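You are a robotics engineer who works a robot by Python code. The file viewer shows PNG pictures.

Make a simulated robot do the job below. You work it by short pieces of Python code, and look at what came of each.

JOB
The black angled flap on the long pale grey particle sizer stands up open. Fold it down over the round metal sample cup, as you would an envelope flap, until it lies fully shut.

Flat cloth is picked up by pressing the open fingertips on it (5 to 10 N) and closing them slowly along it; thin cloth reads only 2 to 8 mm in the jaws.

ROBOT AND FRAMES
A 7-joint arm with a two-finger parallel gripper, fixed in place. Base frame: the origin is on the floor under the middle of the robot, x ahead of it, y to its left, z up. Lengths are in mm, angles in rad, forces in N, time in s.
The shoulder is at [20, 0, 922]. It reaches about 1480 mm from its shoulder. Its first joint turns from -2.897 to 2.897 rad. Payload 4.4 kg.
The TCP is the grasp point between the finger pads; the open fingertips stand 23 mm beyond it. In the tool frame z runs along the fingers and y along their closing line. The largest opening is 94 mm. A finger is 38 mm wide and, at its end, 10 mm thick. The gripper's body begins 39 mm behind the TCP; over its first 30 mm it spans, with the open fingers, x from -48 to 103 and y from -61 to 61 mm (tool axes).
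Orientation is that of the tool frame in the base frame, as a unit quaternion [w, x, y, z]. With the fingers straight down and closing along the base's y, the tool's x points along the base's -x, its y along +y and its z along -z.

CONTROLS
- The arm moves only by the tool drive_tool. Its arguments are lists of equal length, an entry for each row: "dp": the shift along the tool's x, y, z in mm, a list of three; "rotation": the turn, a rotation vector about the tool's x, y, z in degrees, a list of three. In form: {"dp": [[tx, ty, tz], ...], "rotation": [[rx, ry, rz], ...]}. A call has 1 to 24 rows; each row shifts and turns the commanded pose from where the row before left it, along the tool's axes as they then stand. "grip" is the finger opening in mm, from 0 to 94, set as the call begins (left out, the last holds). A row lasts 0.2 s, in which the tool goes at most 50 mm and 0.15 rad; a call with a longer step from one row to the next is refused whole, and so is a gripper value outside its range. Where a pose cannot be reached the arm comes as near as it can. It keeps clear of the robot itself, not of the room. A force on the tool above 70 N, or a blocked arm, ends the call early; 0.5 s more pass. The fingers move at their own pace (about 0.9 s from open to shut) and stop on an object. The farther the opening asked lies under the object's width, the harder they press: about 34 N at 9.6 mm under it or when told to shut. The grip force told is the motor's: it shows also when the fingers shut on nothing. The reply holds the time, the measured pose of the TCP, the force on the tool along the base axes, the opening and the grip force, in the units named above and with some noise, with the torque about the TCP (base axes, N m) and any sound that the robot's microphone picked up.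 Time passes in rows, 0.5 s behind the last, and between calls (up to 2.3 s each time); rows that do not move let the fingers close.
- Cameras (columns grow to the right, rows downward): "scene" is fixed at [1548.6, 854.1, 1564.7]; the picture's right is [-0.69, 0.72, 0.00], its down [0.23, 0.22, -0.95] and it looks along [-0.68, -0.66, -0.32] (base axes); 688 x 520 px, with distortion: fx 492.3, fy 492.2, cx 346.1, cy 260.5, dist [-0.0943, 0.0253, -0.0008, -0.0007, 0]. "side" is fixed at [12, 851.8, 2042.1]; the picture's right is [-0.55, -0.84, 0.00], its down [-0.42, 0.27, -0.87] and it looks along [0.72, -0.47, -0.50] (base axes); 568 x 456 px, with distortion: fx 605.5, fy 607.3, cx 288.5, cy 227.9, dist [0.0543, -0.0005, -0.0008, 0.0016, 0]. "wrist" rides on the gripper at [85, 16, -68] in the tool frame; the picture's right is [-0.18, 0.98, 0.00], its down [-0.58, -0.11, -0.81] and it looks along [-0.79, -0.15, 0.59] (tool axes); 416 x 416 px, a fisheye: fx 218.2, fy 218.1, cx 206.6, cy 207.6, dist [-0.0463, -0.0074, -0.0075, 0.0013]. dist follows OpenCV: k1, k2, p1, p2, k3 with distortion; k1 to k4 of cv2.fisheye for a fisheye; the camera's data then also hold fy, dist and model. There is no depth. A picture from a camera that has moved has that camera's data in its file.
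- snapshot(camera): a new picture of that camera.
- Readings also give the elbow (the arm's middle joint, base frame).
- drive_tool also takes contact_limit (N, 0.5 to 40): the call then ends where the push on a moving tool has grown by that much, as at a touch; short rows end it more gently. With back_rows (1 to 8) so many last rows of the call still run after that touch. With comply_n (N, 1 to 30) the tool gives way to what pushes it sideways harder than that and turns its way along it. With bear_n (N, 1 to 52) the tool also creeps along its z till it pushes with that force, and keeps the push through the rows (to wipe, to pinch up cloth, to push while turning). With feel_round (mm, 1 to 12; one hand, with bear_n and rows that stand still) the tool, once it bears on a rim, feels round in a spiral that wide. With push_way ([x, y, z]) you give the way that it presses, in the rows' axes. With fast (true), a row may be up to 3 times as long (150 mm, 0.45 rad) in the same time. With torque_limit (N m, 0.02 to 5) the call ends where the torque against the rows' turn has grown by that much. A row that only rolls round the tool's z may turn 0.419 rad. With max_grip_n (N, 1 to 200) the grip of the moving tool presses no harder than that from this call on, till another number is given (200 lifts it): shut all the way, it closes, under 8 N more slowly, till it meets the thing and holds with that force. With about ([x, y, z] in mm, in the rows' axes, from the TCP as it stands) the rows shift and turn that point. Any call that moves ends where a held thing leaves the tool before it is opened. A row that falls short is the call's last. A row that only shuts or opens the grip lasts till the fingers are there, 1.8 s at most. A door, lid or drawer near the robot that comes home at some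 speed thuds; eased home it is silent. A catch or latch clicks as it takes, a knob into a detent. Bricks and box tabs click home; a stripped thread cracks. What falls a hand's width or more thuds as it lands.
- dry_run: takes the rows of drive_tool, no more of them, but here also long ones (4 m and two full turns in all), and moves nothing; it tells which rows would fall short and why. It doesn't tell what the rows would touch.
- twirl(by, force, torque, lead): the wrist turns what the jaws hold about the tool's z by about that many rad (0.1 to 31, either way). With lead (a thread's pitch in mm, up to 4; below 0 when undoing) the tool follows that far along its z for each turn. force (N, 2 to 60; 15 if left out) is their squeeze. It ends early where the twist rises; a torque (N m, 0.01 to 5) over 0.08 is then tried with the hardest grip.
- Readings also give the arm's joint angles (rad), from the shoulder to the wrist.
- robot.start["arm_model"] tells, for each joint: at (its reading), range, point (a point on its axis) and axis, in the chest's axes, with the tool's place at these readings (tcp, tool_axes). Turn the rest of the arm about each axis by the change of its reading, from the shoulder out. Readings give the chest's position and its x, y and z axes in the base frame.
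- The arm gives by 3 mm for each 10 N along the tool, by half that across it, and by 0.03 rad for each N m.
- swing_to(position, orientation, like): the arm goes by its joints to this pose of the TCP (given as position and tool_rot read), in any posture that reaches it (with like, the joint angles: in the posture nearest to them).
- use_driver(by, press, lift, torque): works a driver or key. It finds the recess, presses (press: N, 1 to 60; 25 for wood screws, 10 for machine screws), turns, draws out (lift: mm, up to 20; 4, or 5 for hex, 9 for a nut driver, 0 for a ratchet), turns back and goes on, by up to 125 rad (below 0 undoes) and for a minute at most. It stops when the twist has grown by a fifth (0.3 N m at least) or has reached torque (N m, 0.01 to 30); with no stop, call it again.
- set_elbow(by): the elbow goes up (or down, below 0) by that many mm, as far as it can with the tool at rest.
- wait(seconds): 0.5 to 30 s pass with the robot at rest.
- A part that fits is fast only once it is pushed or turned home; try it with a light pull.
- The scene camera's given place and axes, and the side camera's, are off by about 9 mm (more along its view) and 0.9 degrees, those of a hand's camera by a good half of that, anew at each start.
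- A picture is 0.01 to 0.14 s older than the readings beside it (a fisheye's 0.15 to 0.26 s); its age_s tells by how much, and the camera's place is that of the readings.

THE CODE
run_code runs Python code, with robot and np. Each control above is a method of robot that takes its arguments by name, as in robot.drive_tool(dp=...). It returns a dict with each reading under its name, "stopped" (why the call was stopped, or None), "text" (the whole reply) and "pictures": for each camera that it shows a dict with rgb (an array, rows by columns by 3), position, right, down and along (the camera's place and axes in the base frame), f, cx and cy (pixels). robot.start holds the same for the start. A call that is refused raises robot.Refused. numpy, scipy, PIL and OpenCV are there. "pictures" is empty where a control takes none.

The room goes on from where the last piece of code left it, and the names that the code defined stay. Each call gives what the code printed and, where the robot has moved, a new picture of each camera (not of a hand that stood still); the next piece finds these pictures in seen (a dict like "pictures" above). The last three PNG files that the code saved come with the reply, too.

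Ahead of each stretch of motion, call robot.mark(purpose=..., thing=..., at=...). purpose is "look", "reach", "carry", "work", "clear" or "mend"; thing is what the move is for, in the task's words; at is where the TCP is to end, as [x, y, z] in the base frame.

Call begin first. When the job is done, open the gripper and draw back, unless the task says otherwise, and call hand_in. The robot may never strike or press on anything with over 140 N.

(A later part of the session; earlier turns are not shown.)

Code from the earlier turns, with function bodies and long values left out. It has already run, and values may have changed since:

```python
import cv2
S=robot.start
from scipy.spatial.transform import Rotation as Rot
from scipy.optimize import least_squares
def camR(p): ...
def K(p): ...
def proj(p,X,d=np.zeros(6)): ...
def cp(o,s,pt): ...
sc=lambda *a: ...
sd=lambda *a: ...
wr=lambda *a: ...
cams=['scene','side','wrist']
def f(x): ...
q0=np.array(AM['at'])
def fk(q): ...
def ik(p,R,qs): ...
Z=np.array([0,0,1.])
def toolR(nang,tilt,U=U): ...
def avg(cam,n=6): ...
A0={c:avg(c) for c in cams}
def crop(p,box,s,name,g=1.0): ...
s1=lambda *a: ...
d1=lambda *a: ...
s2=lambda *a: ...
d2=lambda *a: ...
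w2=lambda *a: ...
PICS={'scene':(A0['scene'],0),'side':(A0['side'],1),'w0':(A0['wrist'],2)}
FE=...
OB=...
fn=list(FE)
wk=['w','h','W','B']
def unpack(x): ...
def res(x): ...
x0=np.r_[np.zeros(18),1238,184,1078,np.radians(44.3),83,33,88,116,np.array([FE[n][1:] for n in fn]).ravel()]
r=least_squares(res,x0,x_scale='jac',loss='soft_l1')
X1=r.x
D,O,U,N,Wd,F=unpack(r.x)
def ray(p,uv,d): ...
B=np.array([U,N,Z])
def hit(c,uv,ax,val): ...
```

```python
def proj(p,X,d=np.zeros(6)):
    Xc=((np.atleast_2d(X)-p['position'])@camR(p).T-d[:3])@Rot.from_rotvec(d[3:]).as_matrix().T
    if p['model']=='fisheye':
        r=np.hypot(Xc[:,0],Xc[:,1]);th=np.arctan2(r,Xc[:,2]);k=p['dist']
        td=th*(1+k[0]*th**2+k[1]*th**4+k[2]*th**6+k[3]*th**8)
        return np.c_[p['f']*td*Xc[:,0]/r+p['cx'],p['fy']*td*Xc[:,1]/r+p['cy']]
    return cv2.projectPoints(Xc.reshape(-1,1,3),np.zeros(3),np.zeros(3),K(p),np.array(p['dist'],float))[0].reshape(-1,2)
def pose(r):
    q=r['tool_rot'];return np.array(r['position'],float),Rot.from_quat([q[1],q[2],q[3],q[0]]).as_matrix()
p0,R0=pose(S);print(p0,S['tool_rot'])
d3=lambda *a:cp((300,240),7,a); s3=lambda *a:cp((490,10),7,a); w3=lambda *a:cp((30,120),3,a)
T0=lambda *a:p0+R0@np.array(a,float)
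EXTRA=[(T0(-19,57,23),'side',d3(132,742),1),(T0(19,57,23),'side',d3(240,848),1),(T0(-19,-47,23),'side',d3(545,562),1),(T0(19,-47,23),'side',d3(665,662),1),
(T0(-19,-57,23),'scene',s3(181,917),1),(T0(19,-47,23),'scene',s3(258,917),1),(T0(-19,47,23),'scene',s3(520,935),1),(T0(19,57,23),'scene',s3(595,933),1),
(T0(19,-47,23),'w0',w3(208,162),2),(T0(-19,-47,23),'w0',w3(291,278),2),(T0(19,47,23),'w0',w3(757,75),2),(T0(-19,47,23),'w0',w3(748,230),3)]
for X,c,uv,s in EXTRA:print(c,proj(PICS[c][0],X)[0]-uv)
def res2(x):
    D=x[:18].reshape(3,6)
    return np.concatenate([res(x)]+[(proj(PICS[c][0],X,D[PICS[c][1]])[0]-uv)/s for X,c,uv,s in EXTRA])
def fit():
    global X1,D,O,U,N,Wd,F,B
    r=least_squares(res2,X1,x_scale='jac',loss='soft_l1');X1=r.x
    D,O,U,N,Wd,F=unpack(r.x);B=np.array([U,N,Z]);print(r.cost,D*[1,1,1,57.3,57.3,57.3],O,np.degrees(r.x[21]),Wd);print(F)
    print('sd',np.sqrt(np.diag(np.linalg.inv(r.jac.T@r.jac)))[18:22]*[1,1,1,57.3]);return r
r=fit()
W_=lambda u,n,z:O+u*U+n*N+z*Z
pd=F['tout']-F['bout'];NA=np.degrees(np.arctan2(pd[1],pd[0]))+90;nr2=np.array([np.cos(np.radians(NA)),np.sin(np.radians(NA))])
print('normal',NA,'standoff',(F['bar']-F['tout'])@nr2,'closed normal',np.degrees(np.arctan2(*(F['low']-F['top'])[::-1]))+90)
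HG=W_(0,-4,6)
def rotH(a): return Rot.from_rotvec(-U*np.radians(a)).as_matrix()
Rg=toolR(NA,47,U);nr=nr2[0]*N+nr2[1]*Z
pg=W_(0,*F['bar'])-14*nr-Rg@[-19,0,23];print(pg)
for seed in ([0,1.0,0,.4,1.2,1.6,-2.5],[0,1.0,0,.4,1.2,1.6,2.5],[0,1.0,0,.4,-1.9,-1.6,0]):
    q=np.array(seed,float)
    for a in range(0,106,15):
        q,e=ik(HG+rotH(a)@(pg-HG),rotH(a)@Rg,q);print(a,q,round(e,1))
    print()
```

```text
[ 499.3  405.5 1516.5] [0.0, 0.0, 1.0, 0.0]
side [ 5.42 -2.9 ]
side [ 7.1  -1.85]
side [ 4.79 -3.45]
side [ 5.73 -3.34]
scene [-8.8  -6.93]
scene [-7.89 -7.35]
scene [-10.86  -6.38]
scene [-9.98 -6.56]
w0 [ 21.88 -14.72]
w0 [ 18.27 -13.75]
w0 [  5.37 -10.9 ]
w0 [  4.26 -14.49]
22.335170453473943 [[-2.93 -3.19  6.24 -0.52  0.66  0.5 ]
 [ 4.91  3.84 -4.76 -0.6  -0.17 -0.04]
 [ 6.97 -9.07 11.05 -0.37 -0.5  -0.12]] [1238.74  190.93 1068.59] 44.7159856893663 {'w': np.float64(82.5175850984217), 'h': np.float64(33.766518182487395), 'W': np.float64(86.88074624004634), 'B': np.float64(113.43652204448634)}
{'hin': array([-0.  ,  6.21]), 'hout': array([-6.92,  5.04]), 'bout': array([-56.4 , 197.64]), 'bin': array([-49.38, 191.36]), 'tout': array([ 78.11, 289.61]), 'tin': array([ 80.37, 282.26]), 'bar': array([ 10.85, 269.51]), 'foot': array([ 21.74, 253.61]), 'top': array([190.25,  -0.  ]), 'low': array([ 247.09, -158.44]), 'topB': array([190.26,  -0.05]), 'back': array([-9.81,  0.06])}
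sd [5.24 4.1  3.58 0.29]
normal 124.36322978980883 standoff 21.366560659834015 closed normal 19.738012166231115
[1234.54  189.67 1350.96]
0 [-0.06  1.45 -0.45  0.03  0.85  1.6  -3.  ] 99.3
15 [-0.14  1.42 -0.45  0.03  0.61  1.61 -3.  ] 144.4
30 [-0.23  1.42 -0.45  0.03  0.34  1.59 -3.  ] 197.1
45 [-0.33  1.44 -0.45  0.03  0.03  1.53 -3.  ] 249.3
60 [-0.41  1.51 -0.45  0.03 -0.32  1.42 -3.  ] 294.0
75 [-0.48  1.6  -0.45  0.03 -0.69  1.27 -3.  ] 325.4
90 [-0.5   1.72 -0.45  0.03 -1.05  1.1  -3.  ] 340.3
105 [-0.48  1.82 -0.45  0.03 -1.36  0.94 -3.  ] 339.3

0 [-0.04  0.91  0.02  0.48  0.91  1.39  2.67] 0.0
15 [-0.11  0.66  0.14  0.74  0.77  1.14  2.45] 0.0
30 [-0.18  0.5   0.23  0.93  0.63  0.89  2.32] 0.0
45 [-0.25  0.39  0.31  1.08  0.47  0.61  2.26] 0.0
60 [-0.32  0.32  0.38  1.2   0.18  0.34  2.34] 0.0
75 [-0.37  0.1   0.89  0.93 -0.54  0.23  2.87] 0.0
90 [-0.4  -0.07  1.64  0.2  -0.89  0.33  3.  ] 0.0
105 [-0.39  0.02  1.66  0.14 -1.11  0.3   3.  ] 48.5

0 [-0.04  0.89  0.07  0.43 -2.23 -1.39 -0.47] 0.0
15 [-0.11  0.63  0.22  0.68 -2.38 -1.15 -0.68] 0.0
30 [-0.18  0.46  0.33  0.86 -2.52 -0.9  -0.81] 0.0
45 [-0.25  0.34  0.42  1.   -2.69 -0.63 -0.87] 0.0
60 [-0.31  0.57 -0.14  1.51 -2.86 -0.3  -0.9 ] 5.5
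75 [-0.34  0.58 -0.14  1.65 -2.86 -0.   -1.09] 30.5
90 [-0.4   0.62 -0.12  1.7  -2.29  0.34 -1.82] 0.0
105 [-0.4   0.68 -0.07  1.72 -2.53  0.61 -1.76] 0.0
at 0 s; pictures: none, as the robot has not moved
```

```python
def ik3(p,R,qs,q3):
    def f(q):
        a,b,_=fk(q);return np.r_[a-p,300*Rot.from_matrix(b@R.T).as_rotvec(),100*(q[2]-q3)]
    r=least_squares(f,qs);return r.x,np.linalg.norm(r.fun[:6])
PV=np.array([-10.5,0,14.5])
def gp(a,na,tl,u=-5):
    R=toolR(na,tl,U);b=HG+rotH(a)@(W_(u,*F['bar'])-HG);return b-R@PV,R
for na in (124,114):
    for tl in (35,38,41,44):
        p,R=gp(0,na,tl);print(na,tl,round(np.linalg.norm(p-177*R[:,2]-[20,0,922.4])),ik3(p,R,np.array([0,.9,0,.48,.9,1.4,2.67]),0)[0])
for q3 in (0.1,0.5):
  for na in (20,32):
    for tl in (0,10,20,30,40):
        p,R=gp(104.6,na,tl);print(q3,na,tl,ik3(p,R,np.array([-.4,.3,.4,1.4,-1.2,.8,2.8]),q3)[0])
def rows(path,p,R):
    dp=[];ro=[]
    for a,b in path:
        dp.append((R.T@(a-p)).tolist());ro.append(np.degrees(Rot.from_matrix(R.T@b).as_rotvec()).tolist());p,R=a,b
    return dict(dp=dp,rotation=ro)
p,R=gp(0,114,42);qg=ik3(p,R,np.array([0,.9,0,.48,.9,1.4,2.67]),0)[0]
path=[fk(q0+(qg-q0)*s)[:2] for s in np.linspace(0,1,9)[1:]]+[gp(104.6*s,114-82*s,42) for s in np.linspace(0,1,15)[1:]]
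print(robot.dry_run(**rows(path,p0,R0)))
```

```text
124 35 1321 [-0.05  1.08 -0.03  0.16  0.82  1.67  2.81]
124 38 1312 [-0.05  1.08 -0.01  0.16  0.84  1.63  2.81]
124 41 1302 [-0.04  1.03 -0.    0.24  0.85  1.56  2.77]
124 44 1293 [-0.04  0.95 -0.    0.41  0.88  1.46  2.7 ]
114 35 1312 [-0.06  1.06 -0.01  0.16  0.68  1.63  2.71]
114 38 1303 [-0.06  1.03  0.    0.21  0.7   1.57  2.69]
114 41 1294 [-0.06  0.94  0.    0.4   0.73  1.45  2.62]
114 44 1285 [-0.06  0.89 -0.    0.49  0.77  1.37  2.58]
0.1 20 0 [-0.5   0.72  0.1   1.35 -1.42  1.15  3.66]
0.1 20 10 [-0.49  0.68  0.1   1.43 -1.56  0.99  3.75]
0.1 20 20 [-0.47  0.65  0.1   1.5  -1.73  0.84  3.88]
0.1 20 30 [-0.45  0.62  0.1   1.56 -1.97  0.72  4.07]
0.1 20 40 [-0.42  0.6   0.1   1.61 -2.27  0.63  4.32]
0.1 32 0 [-0.48  0.7   0.1   1.32 -1.19  1.06  3.5 ]
0.1 32 10 [-0.47  0.66  0.1   1.4  -1.31  0.88  3.59]
0.1 32 20 [-0.45  0.62  0.1   1.47 -1.47  0.7   3.73]
0.1 32 30 [-0.43  0.6   0.1   1.54 -1.73  0.55  3.95]
0.1 32 40 [-0.41  0.58  0.1   1.59 -2.11  0.45  4.29]
0.5 20 0 [-0.5   0.54  0.5   1.08 -1.4   1.16  3.6 ]
0.5 20 10 [-0.49  0.49  0.5   1.17 -1.52  0.99  3.69]
0.5 20 20 [-0.47  0.45  0.5   1.24 -1.69  0.83  3.82]
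0.5 20 30 [-0.45  0.42  0.5   1.31 -1.92  0.7   4.  ]
0.5 20 40 [-0.42  0.4   0.5   1.36 -2.22  0.6   4.25]
0.5 32 0 [-0.48  0.52  0.5   1.05 -1.17  1.08  3.45]
0.5 32 10 [-0.47  0.47  0.5   1.14 -1.27  0.89  3.53]
0.5 32 20 [-0.45  0.43  0.5   1.21 -1.42  0.71  3.66]
0.5 32 30 [-0.43  0.4   0.5   1.28 -1.65  0.55  3.85]
0.5 32 40 [-0.41  0.38  0.5   1.34 -2.02  0.43  4.19]
{'stopped': None, 'text': 'would fall short: row 22 (row 22: joint 3, 7 at its end (1 is at the shoulder); short by 25.0 mm and 0.07 rad; another posture of the arm reaches the last pose)', 'would fall short': 'row 22 (row 22: joint 3, 7 at its end (1 is at the shoulder); short by 25.0 mm and 0.07 rad; another posture of the arm reaches the last pose)', 'pictures': {}}
at 0 s; pictures: scene, wrist, side
```

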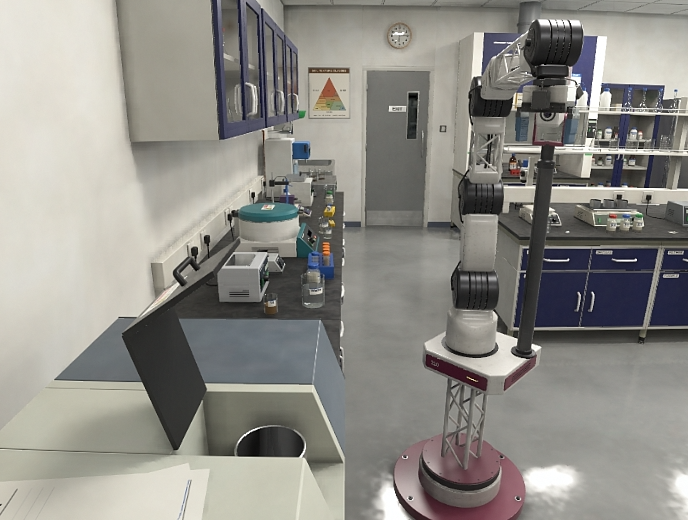

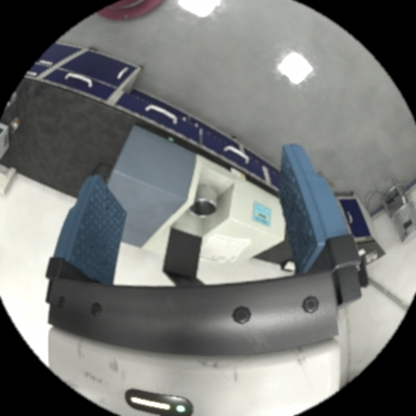

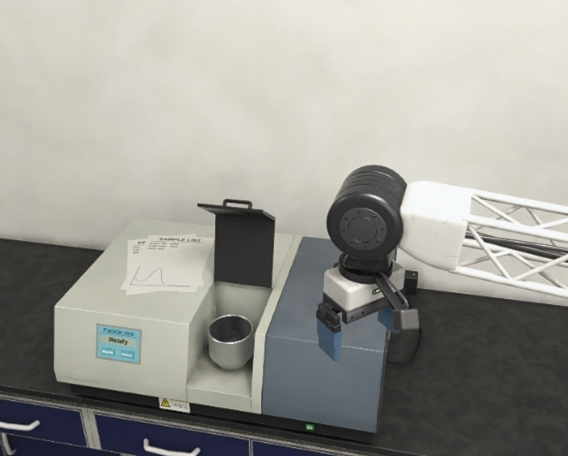

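```python
FL=np.diag([-1,-1,1.])
PV=np.array([10.0,0,14.0])
def gp(a,na,tl,u=-7):
    R=toolR(na,tl,U)@FL;b=HG+rotH(a)@(W_(u,*F['bar'])-HG);return b-R@PV,R
q=np.array([0,.9,0,.48,.9,1.4,-.5])
for s in np.linspace(0,1,11):
    p,R=gp(104.6*s,120-96*s,47-32*min(1,s/.8));q,e=ik3(p,R,q,0.1);print(round(s,1),q,round(e,1),B@(p+R@[110,16,-55]-O))
pg,Rg=gp(0,120,47);pre=pg-60*Rg[:,2]+10*nr
def prof(n,a=.25,b=.3):
    t=(np.arange(n)+.5)/n;v=np.minimum(1,np.minimum(t/a,(1-t)/b));return np.cumsum(v)/v.sum()
def curve(pts,Ra,Rb,ss,rend=1.0):
    from math import comb
    t=np.linspace(0,1,400)[:,None];m=len(pts)-1
    C=sum(comb(m,i)*(1-t)**(m-i)*t**i*np.array(pts[i]) for i in range(m+1))
    L=np.r_[0,np.cumsum(np.linalg.norm(np.diff(C,axis=0),axis=1))];L/=L[-1]
    rv=Rot.from_matrix(Ra.T@Rb).as_rotvec()
    return [(np.array([np.interp(s,L,C[:,k]) for k in range(3)]),Ra@Rot.from_rotvec(rv*min(1,s/rend)).as_matrix()) for s in ss]
app=curve([p0,pre-90*Rg[:,2]+70*N,pre],R0,Rg,prof(24,.2,.35))
q=q0.copy();pp=p0
hand=np.array([[x,y,23] for x in(-19,19) for y in(-57,57)]+[[x,y,-39] for x in(-48,103) for y in(-61,61)])
for p,R in app:
    q,e=ik3(p,R,q,0.03);h=(p+hand@R.T-O)@B.T
    print(B@(p-O),round(np.linalg.norm(p-pp)),round(np.linalg.norm(p-177*R[:,2]-[20,0,922.4])),q,h[np.argmin(h[:,2])])
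    pp=p
print(robot.dry_run(**rows(app,p0,R0))['text'])
print(robot.dry_run(**rows(app[3::4]+[gp(104.6*s,120-96*s,47-32*min(1,s/.8)) for s in np.linspace(0,1,15)],p0,R0))['text'])
```

```text
0.0 [-0.04  0.84  0.1   0.47  0.87  1.36 -0.53] 0.0 [-125.66   37.75  254.92]
0.1 [-0.09  0.73  0.1   0.65  0.72  1.26 -0.63] 0.0 [-127.19   79.63  251.39]
0.2 [-0.15  0.65  0.1   0.8   0.57  1.15 -0.68] 0.0 [-128.14  121.42  240.69]
0.3 [-0.2   0.58  0.1   0.93  0.39  1.03 -0.69] 0.0 [-128.49  161.91  222.73]
0.4 [-0.26  0.54  0.1   1.05  0.18  0.92 -0.63] 0.0 [-128.25  199.78  197.63]
0.5 [-0.32  0.51  0.1   1.16 -0.06  0.82 -0.51] 0.0 [-127.43  233.76  165.74]
0.6 [-0.37  0.51  0.1   1.24 -0.35  0.75 -0.31] 0.0 [-126.01  262.59  127.65]
0.7 [-0.42  0.52  0.1   1.31 -0.68  0.73 -0.07] 0.0 [-124.02  285.08   84.21]
0.8 [-0.45  0.56  0.1   1.36 -0.98  0.78  0.17] 0.0 [-121.45  300.21   36.49]
0.9 [-0.47  0.6   0.1   1.42 -1.29  0.79  0.42] 0.0 [-121.45  300.56  -18.61]
1.0 [-0.47  0.65  0.1   1.46 -1.56  0.87  0.63] 0.0 [-121.45  291.01  -72.83]
[-372.79  668.4   447.47] 5 995 [-0.7  -0.07  0.03  1.54  0.    1.64  0.69] [-426.19  641.12  424.15]
[-367.75  655.38  446.14] 14 996 [-0.67 -0.07  0.03  1.54  0.01  1.62  0.66] [-420.49  627.69  421.84]
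[-359.32  633.7   443.89] 23 998 [-0.64 -0.06  0.03  1.53  0.02  1.59  0.61] [-410.93  605.33  418.01]
[-347.47  603.37  440.7 ] 33 1002 [-0.59 -0.04  0.03  1.52  0.03  1.55  0.54] [-397.42  574.09  412.64]
[-332.17  564.41  436.51] 42 1008 [-0.53 -0.02  0.03  1.51  0.06  1.5   0.46] [-379.81  534.04  405.74]
[-315.74  522.91  431.93] 45 1015 [-0.47  0.    0.03  1.49  0.1   1.45  0.36] [-360.75  491.47  398.39]
[-299.19  481.47  427.21] 45 1025 [-0.42  0.04  0.03  1.47  0.14  1.4   0.27] [-341.39  449.07  391.04]
[-282.5   440.1   422.34] 45 1036 [-0.36  0.07  0.03  1.44  0.19  1.36  0.18] [-321.73  406.84  383.69]
[-265.67  398.81  417.31] 45 1050 [-0.31  0.11  0.03  1.4   0.24  1.33  0.09] [-301.77  364.81  376.33]
[-248.66  357.62  412.08] 45 1064 [-0.27  0.15  0.03  1.37  0.3   1.3   0.01] [-281.5   322.98  368.94]
[-231.45  316.54  406.62] 45 1081 [-0.23  0.2   0.03  1.32  0.36  1.28 -0.08] [-260.9   281.38  361.5 ]
[-214.01  275.59  400.91] 45 1099 [-0.19  0.25  0.03  1.27  0.42  1.27 -0.16] [-239.95  240.03  353.98]
[-196.3   234.8   394.88] 45 1118 [-0.15  0.3   0.03  1.21  0.48  1.27 -0.23] [-218.63  198.97  346.34]
[-178.25  194.23  388.47] 45 1140 [-0.12  0.36  0.03  1.15  0.54  1.27 -0.31] [-196.88  158.23  338.51]
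[-159.77  153.92  381.57] 45 1162 [-0.09  0.43  0.03  1.07  0.61  1.28 -0.37] [-174.63  117.88  330.39]
[-140.74  113.99  374.03] 45 1187 [-0.06  0.49  0.03  0.99  0.67  1.3  -0.43] [-151.76   78.03  321.84]
[-123.11   78.81  366.54] 40 1209 [-0.04  0.56  0.03  0.9   0.72  1.32 -0.47] [-234.09   57.63  310.99]
[-107.12   48.88  359.22] 35 1230 [-0.03  0.63  0.03  0.81  0.76  1.34 -0.49] [-215.18   25.62  298.95]
[-92.82  24.22 352.09] 29 1247 [-0.02  0.69  0.03  0.72  0.8   1.36 -0.51] [-198.23   -0.71  287.92]
[-80.31   4.88 345.23] 24 1262 [-0.01  0.74  0.03  0.64  0.82  1.38 -0.52] [-183.42  -21.37  277.94]
[-69.76  -9.15 338.83] 19 1273 [-0.    0.79  0.03  0.57  0.84  1.4  -0.52] [-171.01  -36.39  269.15]
[-61.52 -18.05 333.27] 13 1280 [-0.    0.83  0.03  0.51  0.86  1.41 -0.52] [-161.41  -45.98  261.9 ]
[-56.16 -22.47 329.28] 8 1284 [-0.    0.85  0.03  0.48  0.87  1.42 -0.52] [-155.21  -50.8   256.91]
[-54.3  -23.68 327.8 ] 3 1285 [-0.    0.86  0.03  0.47  0.87  1.42 -0.52] [-153.07  -52.14  255.1 ]
every row is in reach
every row is in reach
at 0 s; pictures: scene, wrist, side
```

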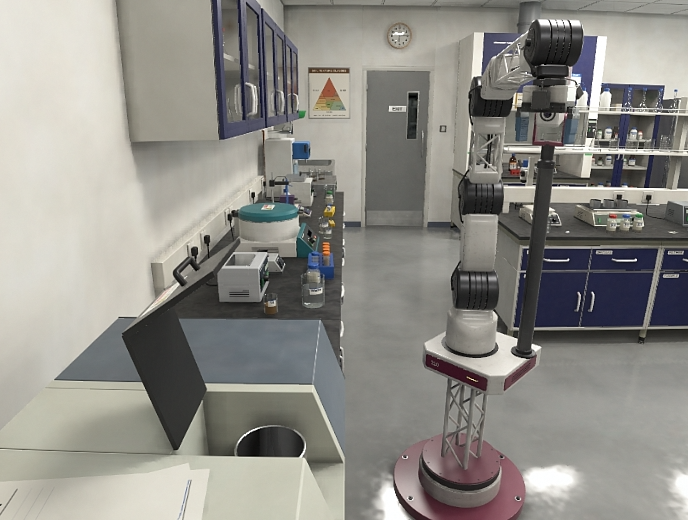

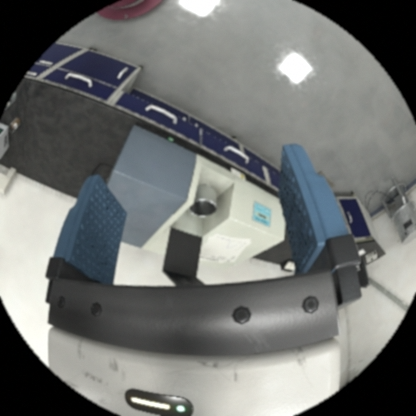

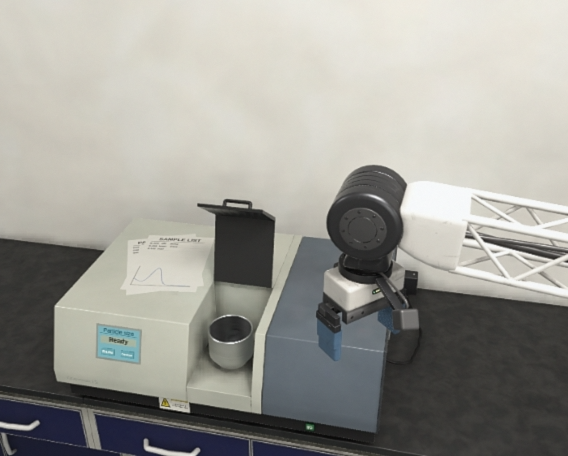

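```python
robot.mark(purpose="reach",thing="handle of the black angled flap",at=pg.tolist())
r1=robot.drive_tool(**rows(app,p0,R0),grip=36);print(r1['text']);print(pre)
cmd=app[-1]
A1={c:avg(c) for c in cams}
crop(A1['scene'],(115,170,275,350),6,'a.png',.6)
crop(A1['side'],(185,140,345,300),6,'b.png',.6)
crop(A1['wrist'],(0,0,416,416),3,'c.png',.7)
```

```text
time: 5.3
position: [1217.2, 135.7, 1395.7]
tool_rot: [0.266, -0.241, 0.859, 0.366]
force: [-0.1, 1.1, 0.0]
wrist_torque: [-0.06, 0.01, -0.01]
opening: 35.5
gripper_force: 0.2
joint angles: [-0.002, 0.876, -0.021, 0.506, 0.871, 1.415, -0.52]
elbow: [566.6, -0.2, 1322.8]
joints allow a turn about the tool's z of: [3.491, -2.443]
chest position: [0.2, 0.4, 922.4]
chest axes: [[1.0, 0.0, 0.0], [0.0, 1.0, 0.0], [0.0, 0.0, 1.0]]
[1216.81  135.89 1396.39]
at 5 s; pictures: scene, wrist, side, a.png, b.png, c.png
```

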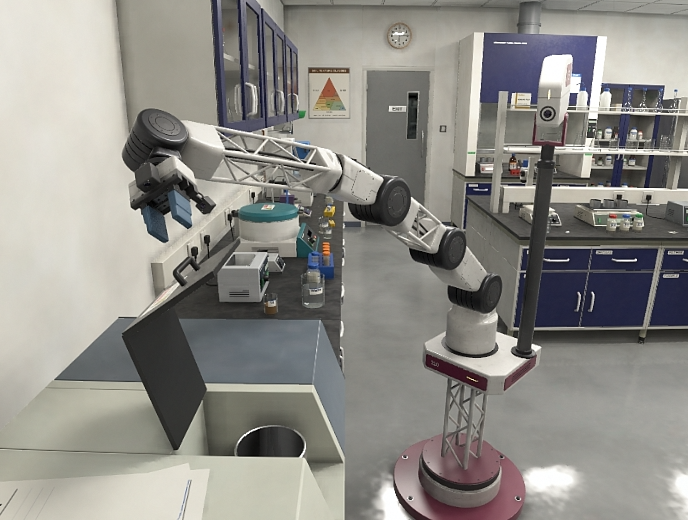

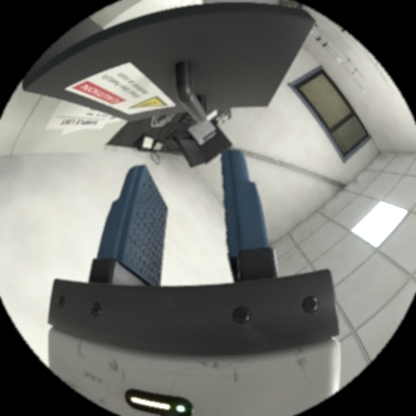

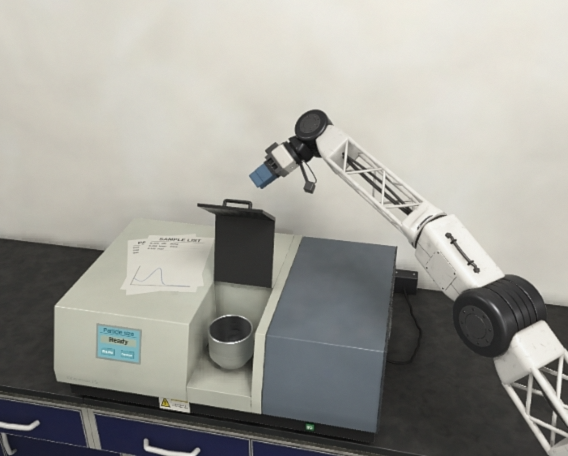

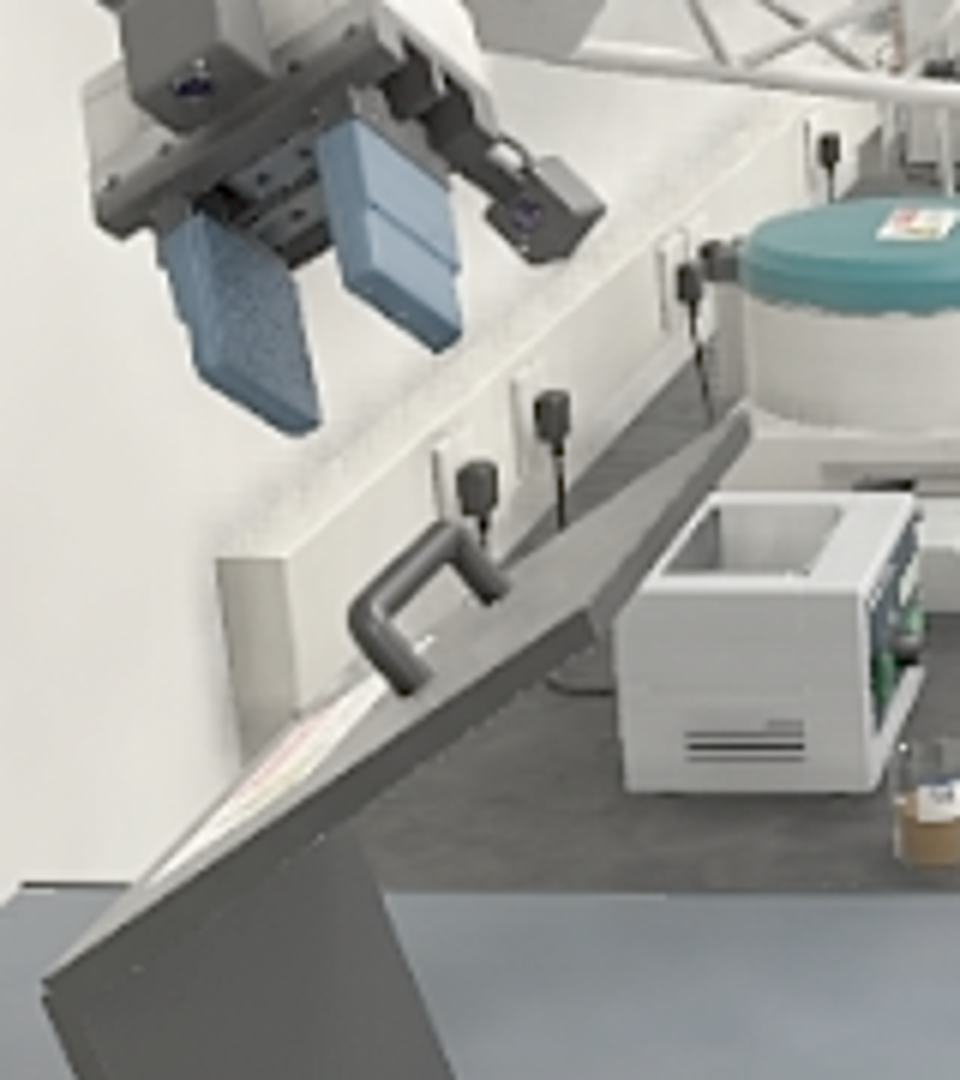

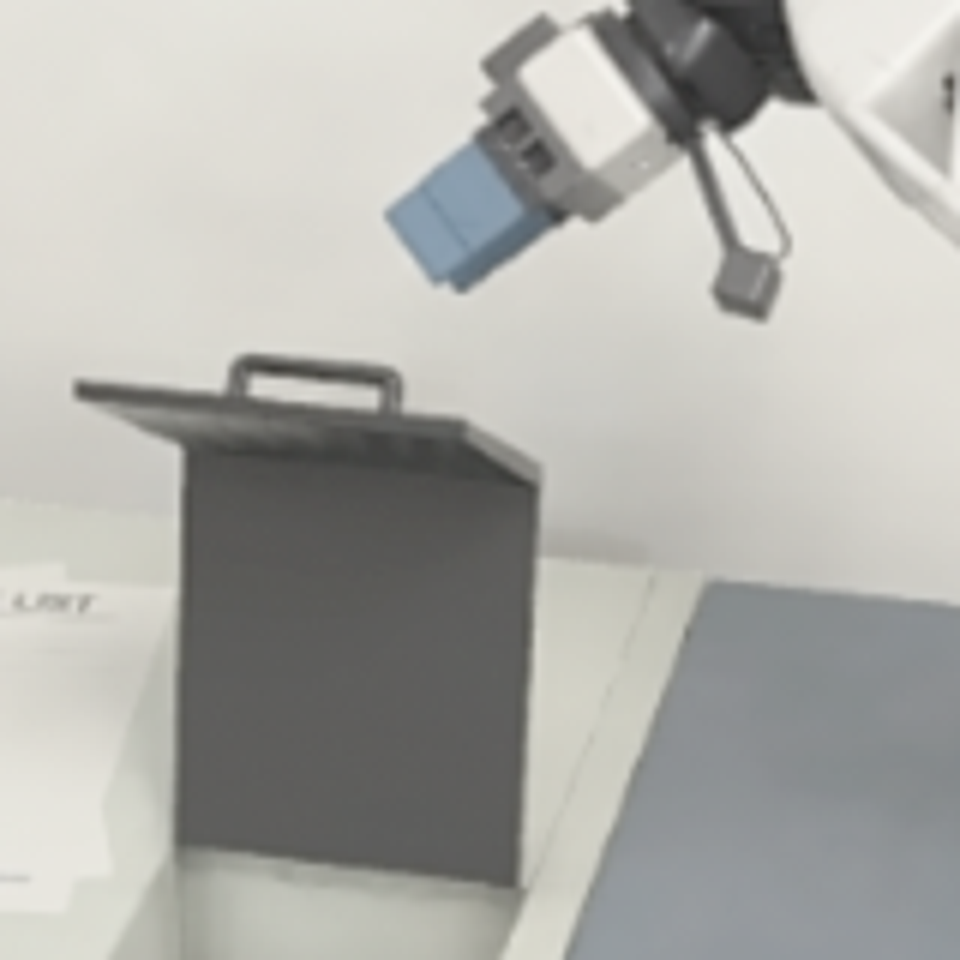

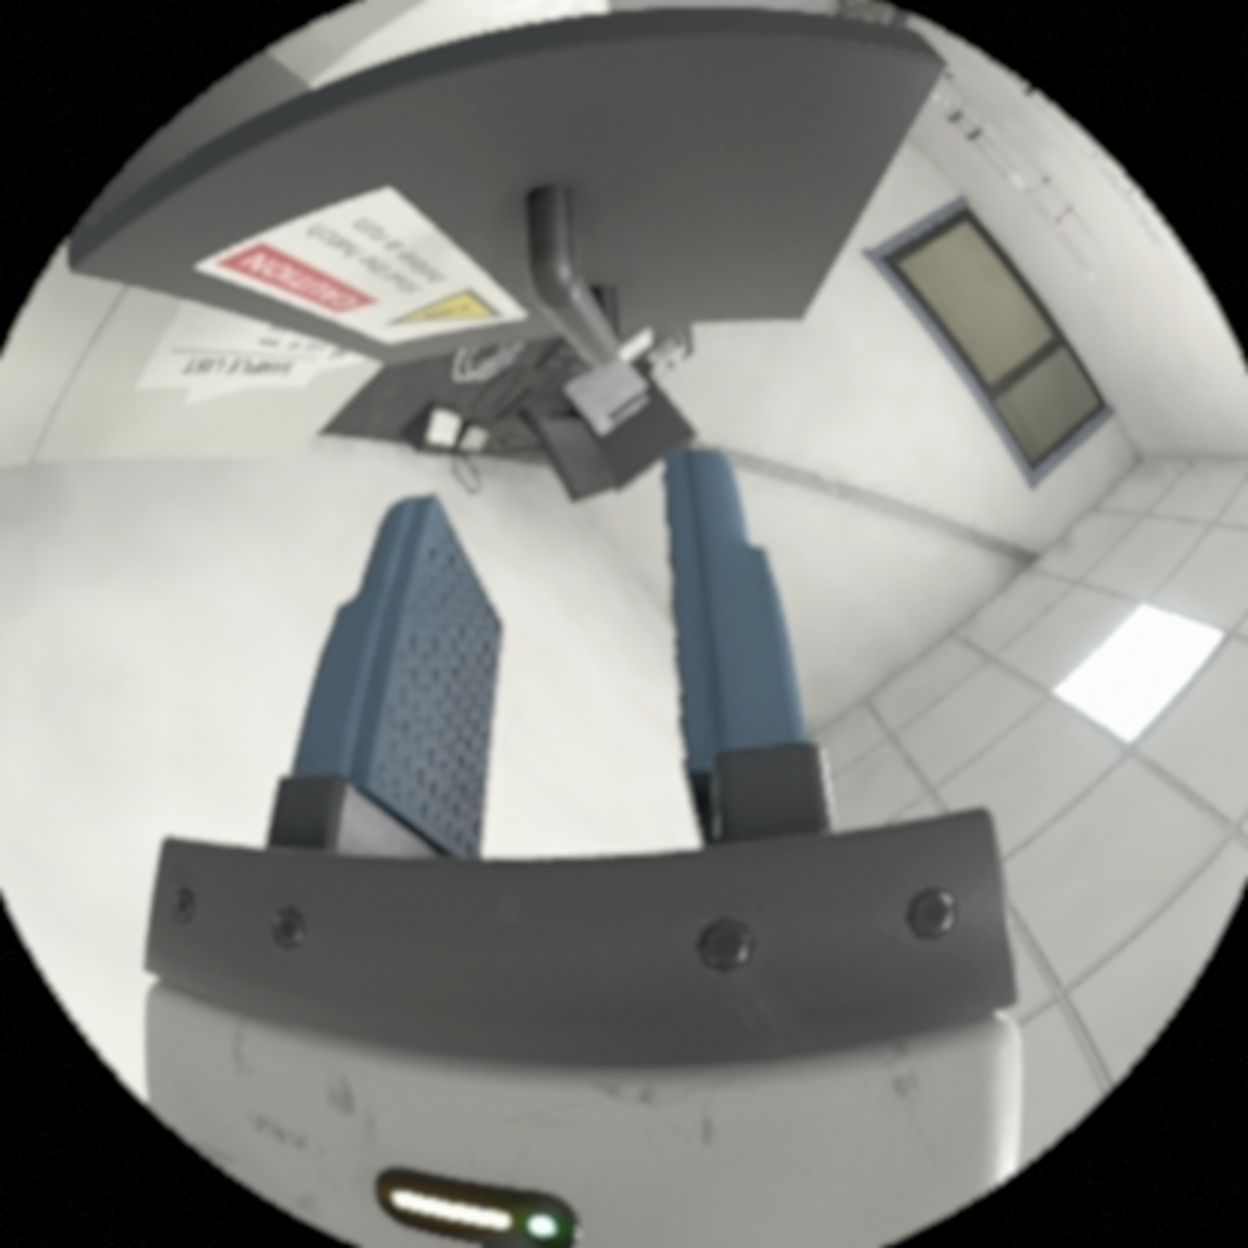

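```python
p1,R1=cmd
pm,Rm=pose(r1);print(np.degrees(Rot.from_matrix(R1.T@Rm).as_rotvec()))
T1=lambda *a:(p1+pm)/2+R1@np.array(a,float)
s4=lambda *a:cp((115,170),6,a); d4=lambda *a:cp((185,140),6,a); w4=lambda *a:cp((0,0),3,a)
PICS['w1']=(A1['wrist'],2)
g=17.8;G=27.8
EXTRA+=[(T1(-19,G,23),'scene',s4(367,265),.7),(T1(-19,g,23),'scene',s4(345,283),.7),(T1(19,g,23),'scene',s4(437,353),.7),(T1(19,G,23),'scene',s4(463,335),.7),
(T1(-19,-G,23),'scene',s4(198,375),.7),(T1(19,-g,23),'scene',s4(320,425),.7),(T1(19,-G,23),'scene',s4(292,440),.7),
(T1(-19,G,23),'side',d4(385,215),.5),(T1(19,G,23),'side',d4(436,286),.5),(T1(19,-G,23),'side',d4(462,294),.5),
(T1(19,-g,23),'w1',w4(433,493),1.5),(T1(-19,-g,23),'w1',w4(504,627),1.5),(T1(19,g,23),'w1',w4(665,453),1.5)]
OB+=[('tout',-1,'w1',w4(945,68)),('tout',1,'w1',w4(804,317)),('bout',-1,'w1',w4(70,266)),('foot',-1,'w1',w4(549,197)),('bar',-1,'w1',w4(555,283)),('foot',1,'w1',w4(603,290))]
r=fit()
for X,c,uv,s in EXTRA:print(c,proj(PICS[c][0],X,D[PICS[c][1]])[0]-uv)
print(r.fun[2*len(OB)-12:2*len(OB)]*.5)
pd=F['tout']-F['bout'];NA=np.degrees(np.arctan2(pd[1],pd[0]))+90;nr2=np.array([np.cos(np.radians(NA)),np.sin(np.radians(NA))]);nr=nr2[0]*N+nr2[1]*Z
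print('normal',NA,'standoff',(F['bar']-F['tout'])@nr2,'closed normal',np.degrees(np.arctan2(*(F['low']-F['top'])[::-1]))+90,'top panel',np.degrees(np.arctan2(*(F['bout']-F['hout'])[::-1])))
HG=W_(0,-4,6)
print(W_(0,*F['bar']),gp(0,120,47)[0],pg)
```

```text
[ 0.04 -0.01  0.06]
35.68288752328266 [[ 2.58 -2.04  4.55 -0.54  0.94  0.64]
 [ 8.94  4.43 -5.05 -0.61  0.14  0.15]
 [ 6.28 -9.02 10.66 -0.35 -0.8   0.02]] [1240.19  195.68 1068.79] 45.14939568689777 {'w': np.float64(82.22422683360443), 'h': np.float64(33.86753620652679), 'W': np.float64(86.81718411661657), 'B': np.float64(113.32145617876994)}
{'hin': array([0.  , 6.28]), 'hout': array([-6.94,  4.99]), 'bout': array([-56.33, 197.1 ]), 'bin': array([-49.64, 191.38]), 'tout': array([ 77.86, 289.26]), 'tin': array([ 80.1, 281.9]), 'bar': array([ 10.54, 269.5 ]), 'foot': array([ 21.74, 252.69]), 'top': array([190.15,  -0.  ]), 'low': array([ 247.17, -158.2 ]), 'topB': array([190.18,  -0.06]), 'back': array([-9.75,  0.07])}
sd [0.91 0.94 1.21 0.17]
side [-0.05  0.01]
side [1.29 0.94]
side [-0.48 -0.1 ]
side [ 0.16 -0.09]
scene [ 0.48 -0.44]
scene [ 1.53 -0.78]
scene [-1.08  0.49]
scene [-0.04  0.38]
w0 [ 0.9  -0.72]
w0 [1.89 0.67]
w0 [-0.3   0.02]
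w0 [-2.03 -0.35]
scene [0.6  0.08]
scene [-1.12  0.36]
scene [-0.42  0.17]
scene [0.46 0.05]
scene [-0.71 -0.2 ]
scene [ 0.79 -0.84]
scene [ 0.39 -0.28]
side [-0.41 -0.35]
side [-0.1  -0.16]
side [0.59 0.35]
w1 [ 0.35 -1.  ]
w1 [ 0.17 -0.04]
w1 [-3.89  0.46]
[ 0.28 -0.49 -0.66  0.87  0.15  0.2   0.59  0.08 -0.01 -0.31 -0.62  0.33]
normal 124.47832125956077 standoff 21.821086370857998 closed normal 19.820382882050012 top panel 104.41958722969147
[1232.71  203.12 1338.29] [1231.34  189.79 1352.89] [1229.63  185.32 1352.7 ]
at 5 s; pictures: none, as the robot has not moved
```

```python
PV=np.array([9.0,0,13.0])
pg,Rg=gp(0,120,47)
robot.mark(purpose="reach",thing="handle of the black angled flap",at=pg.tolist())
path=curve([cmd[0],pg-25*Rg[:,2]+6*nr,pg],cmd[1],Rg,prof(7,.3,.5))
r2=robot.drive_tool(**rows(path,*cmd));print(r2['text']);print(pg);cmd=path[-1]
A2={c:avg(c,4) for c in cams}
crop(A2['scene'],(125,200,255,330),7,'a.png',.6)
crop(A2['side'],(185,150,315,260),7,'b.png',.6)
crop(A2['wrist'],(60,60,360,320),3,'c.png',.7)
```

```text
time: 7.1
position: [1230.6, 191.0, 1352.0]
tool_rot: [0.265, -0.245, 0.858, 0.367]
force: [0.2, -0.4, -0.3]
wrist_torque: [0.01, 0.01, -0.01]
opening: 35.5
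gripper_force: 0.1
joint angles: [-0.049, 0.887, 0.003, 0.524, 0.866, 1.354, -0.534]
elbow: [573.1, 28.7, 1310.9]
joints allow a turn about the tool's z of: [3.491, -2.443]
chest position: [0.2, 0.4, 922.4]
chest axes: [[1.0, 0.0, 0.0], [0.0, 1.0, 0.0], [0.0, 0.0, 1.0]]
[1230.88  190.32 1351.67]
at 7 s; pictures: scene, wrist, side, a.png, b.png, c.png
```

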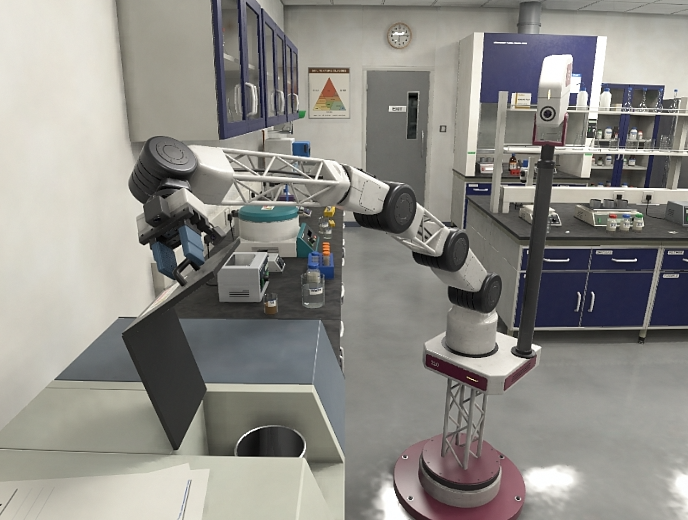

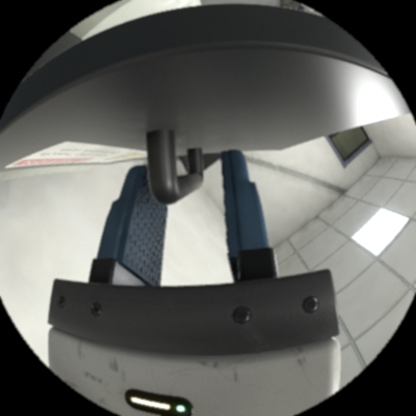

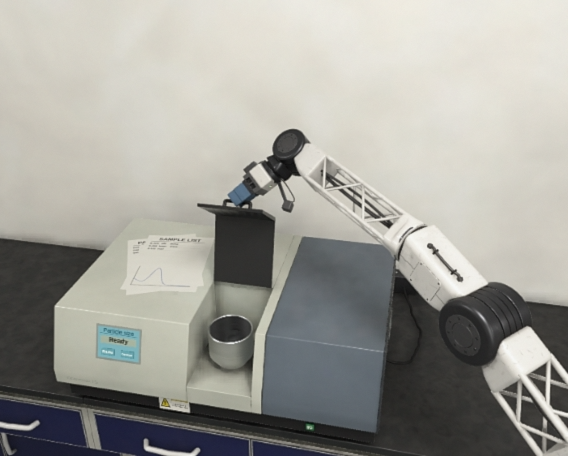

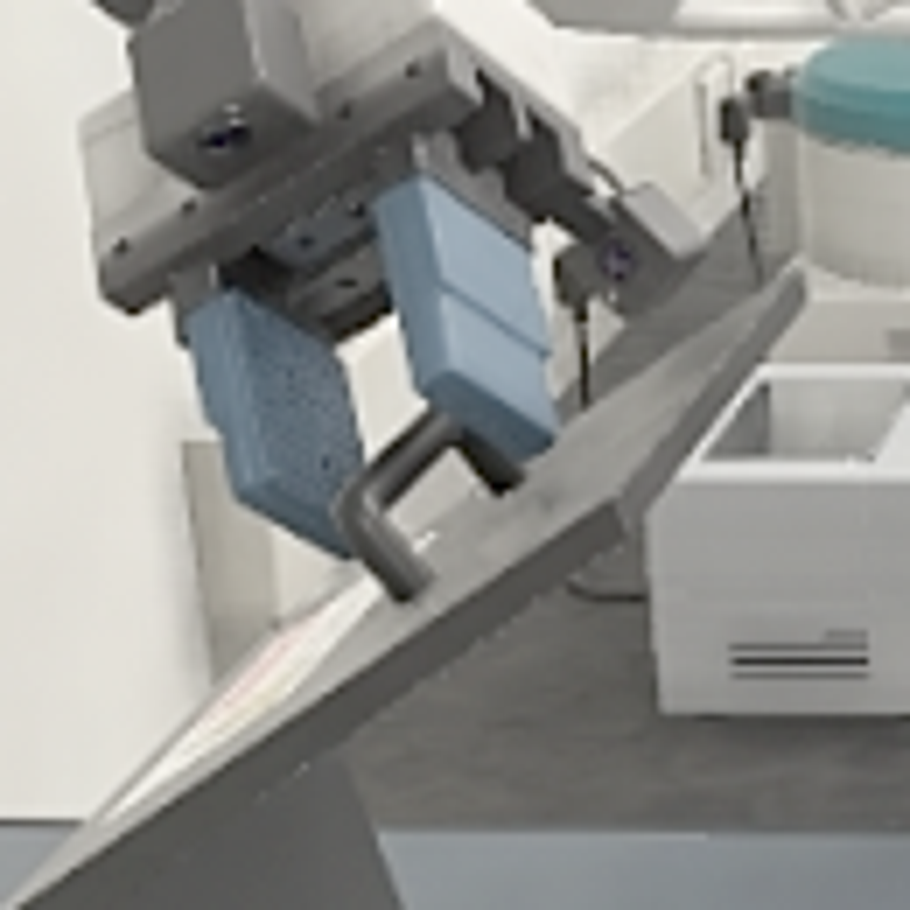

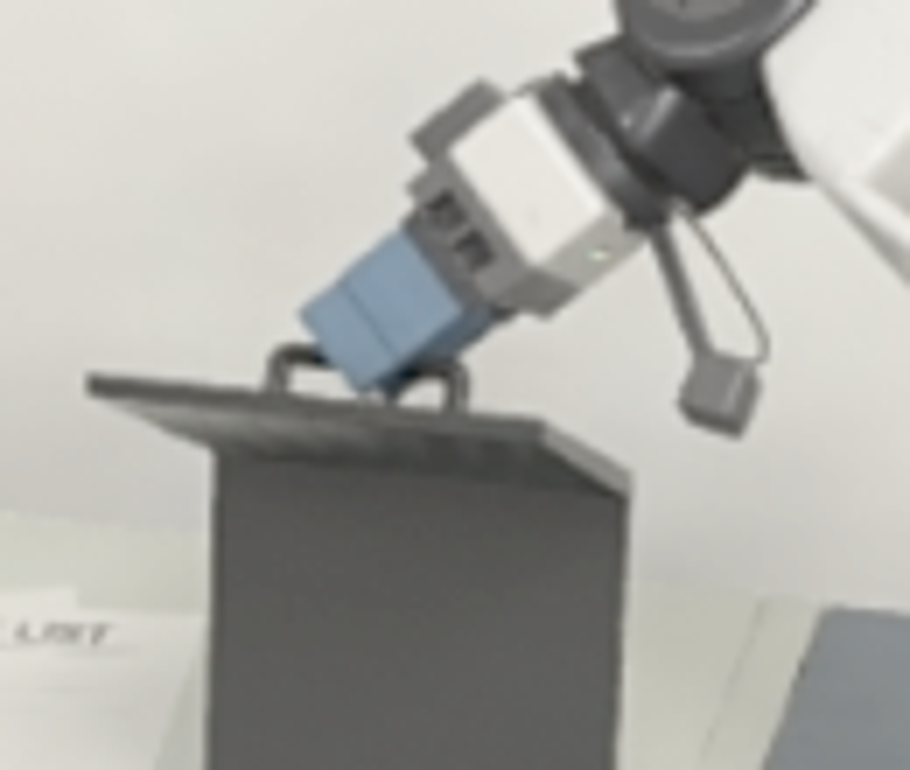

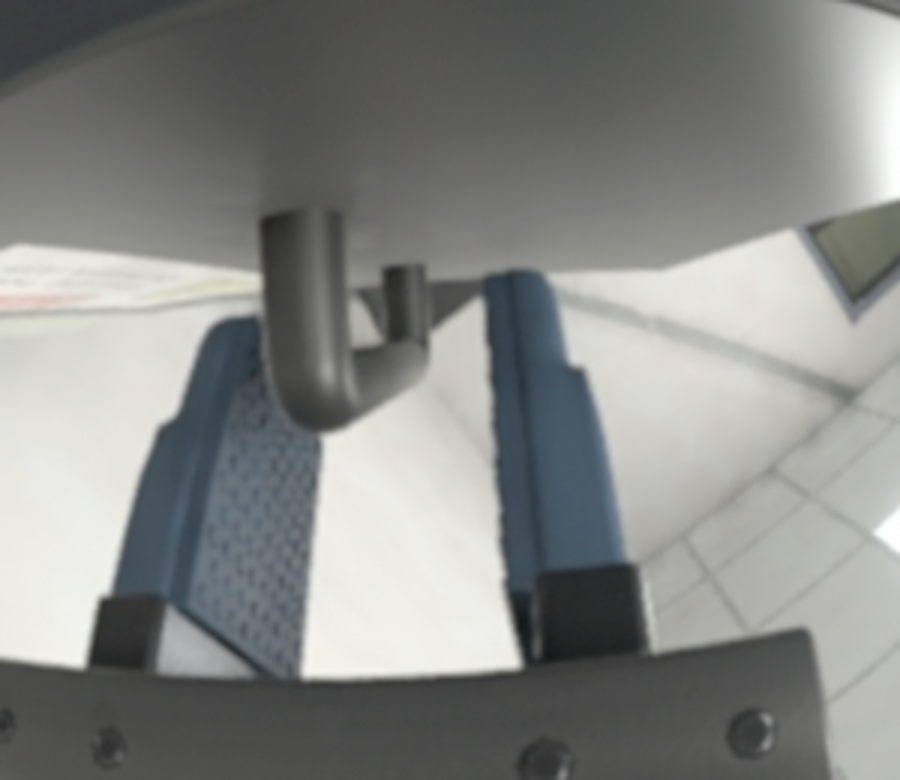

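```python
HG=W_(0,-3.7,5.3);AT=104.6
def arc(a):
    s=a/AT;return gp(a,120-96*s,47-30*np.sin(min(1,s/.95)*np.pi/2))
robot.mark(purpose="work",thing="black angled flap",at=arc(AT)[0].tolist())
r3=robot.drive_tool(dp=[[0,0,0]],rotation=[[0,0,0]],grip=0,max_grip_n=12);print(r3['text'])
if 3<r3['opening']<12 and np.linalg.norm(r3['force'])<12:
    path=[arc(a) for a in 40*prof(12,.3,.25)]
    r4=robot.drive_tool(**rows(path,*cmd));print(r4['text']);cmd=path[-1];print(cmd[0],B@r4['force'])
```

```text
time: 10.1
position: [1231.7, 190.3, 1350.3]
tool_rot: [0.264, -0.244, 0.858, 0.367]
force: [-1.1, -0.1, -0.3]
mean force: [-0.29, -0.19, -0.05]
wrist_torque: [-0.03, 0.06, -0.11]
opening: 10.0
gripper_force: 13.3
joint angles: [-0.049, 0.887, 0.003, 0.524, 0.866, 1.354, -0.534]
elbow: [573.1, 28.7, 1310.9]
joints allow a turn about the tool's z of: [3.491, -2.443]
chest position: [0.2, 0.4, 922.4]
chest axes: [[1.0, 0.0, 0.0], [0.0, 1.0, 0.0], [0.0, 0.0, 1.0]]
time: 13.0
position: [1111.5, 317.4, 1281.4]
tool_rot: [0.258, -0.384, 0.885, 0.043]
force: [4.4, -1.0, -0.4]
wrist_torque: [0.1, -0.21, -0.05]
opening: 10.0
gripper_force: 13.8
joint angles: [-0.258, 0.524, 0.182, 0.953, 0.19, 0.981, -0.625]
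elbow: [428.1, 111.9, 1442.4]
joints allow a turn about the tool's z of: [3.491, -2.269]
chest position: [0.2, 0.4, 922.4]
chest axes: [[1.0, 0.0001, -0.0001], [-0.0001, 1.0, 0.0], [0.0001, 0.0, 1.0]]
[1109.49  317.93 1282.96] [ 2.39 -3.82 -0.4 ]
at 13 s; pictures: scene, wrist, side
```

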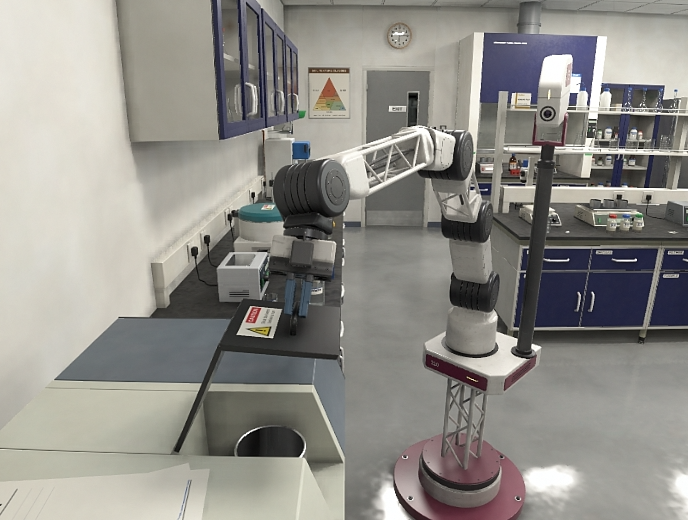

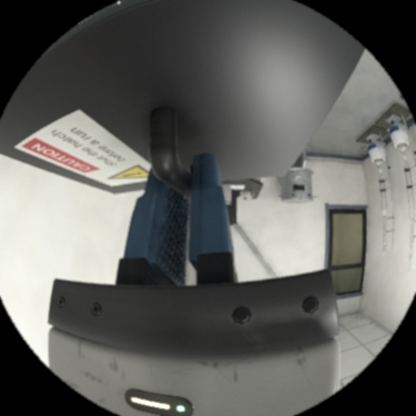

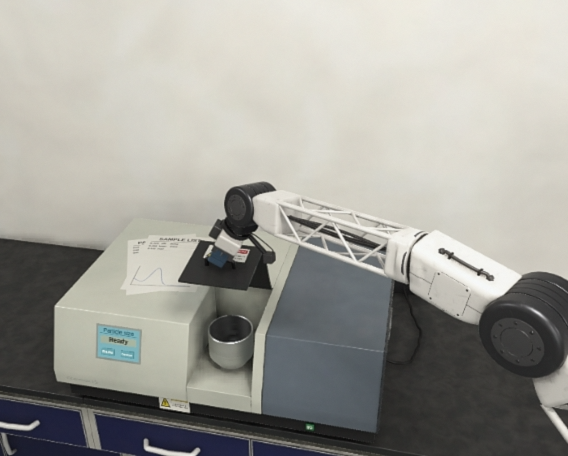

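```python
path=[arc(a) for a in 40+59*prof(17,.2,.35)]
print(robot.dry_run(**rows(path,*cmd))['text'])
r5=robot.drive_tool(**rows(path,*cmd));print(r5['text']);cmd=path[-1];print(cmd[0],B@r5['force'])
A3={c:avg(c,3) for c in cams}
crop(A3['scene'],(160,330,460,520),4,'a.png',.6)
crop(A3['side'],(130,260,310,440),5,'b.png',.6)
```

```text
every row is in reach
time: 16.7
position: [1050.3, 383.7, 1027.2]
tool_rot: [0.313, -0.398, 0.758, -0.411]
force: [6.7, 4.3, 0.3]
wrist_torque: [0.04, -0.14, 0.19]
opening: 10.0
gripper_force: 14.0
joint angles: [-0.469, 0.421, 0.51, 1.189, -1.408, 0.784, 0.478]
elbow: [413.5, 197.5, 1394.3]
joints allow a turn about the tool's z of: [2.967, -3.491]
chest position: [0.2, 0.4, 922.4]
chest axes: [[1.0, 0.0001, 0.0], [-0.0001, 1.0, 0.0], [0.0, 0.0, 1.0]]
[1048.52  383.26 1026.03] [ 7.77 -1.72  0.3 ]
at 17 s; pictures: scene, wrist, side, a.png, b.png
```

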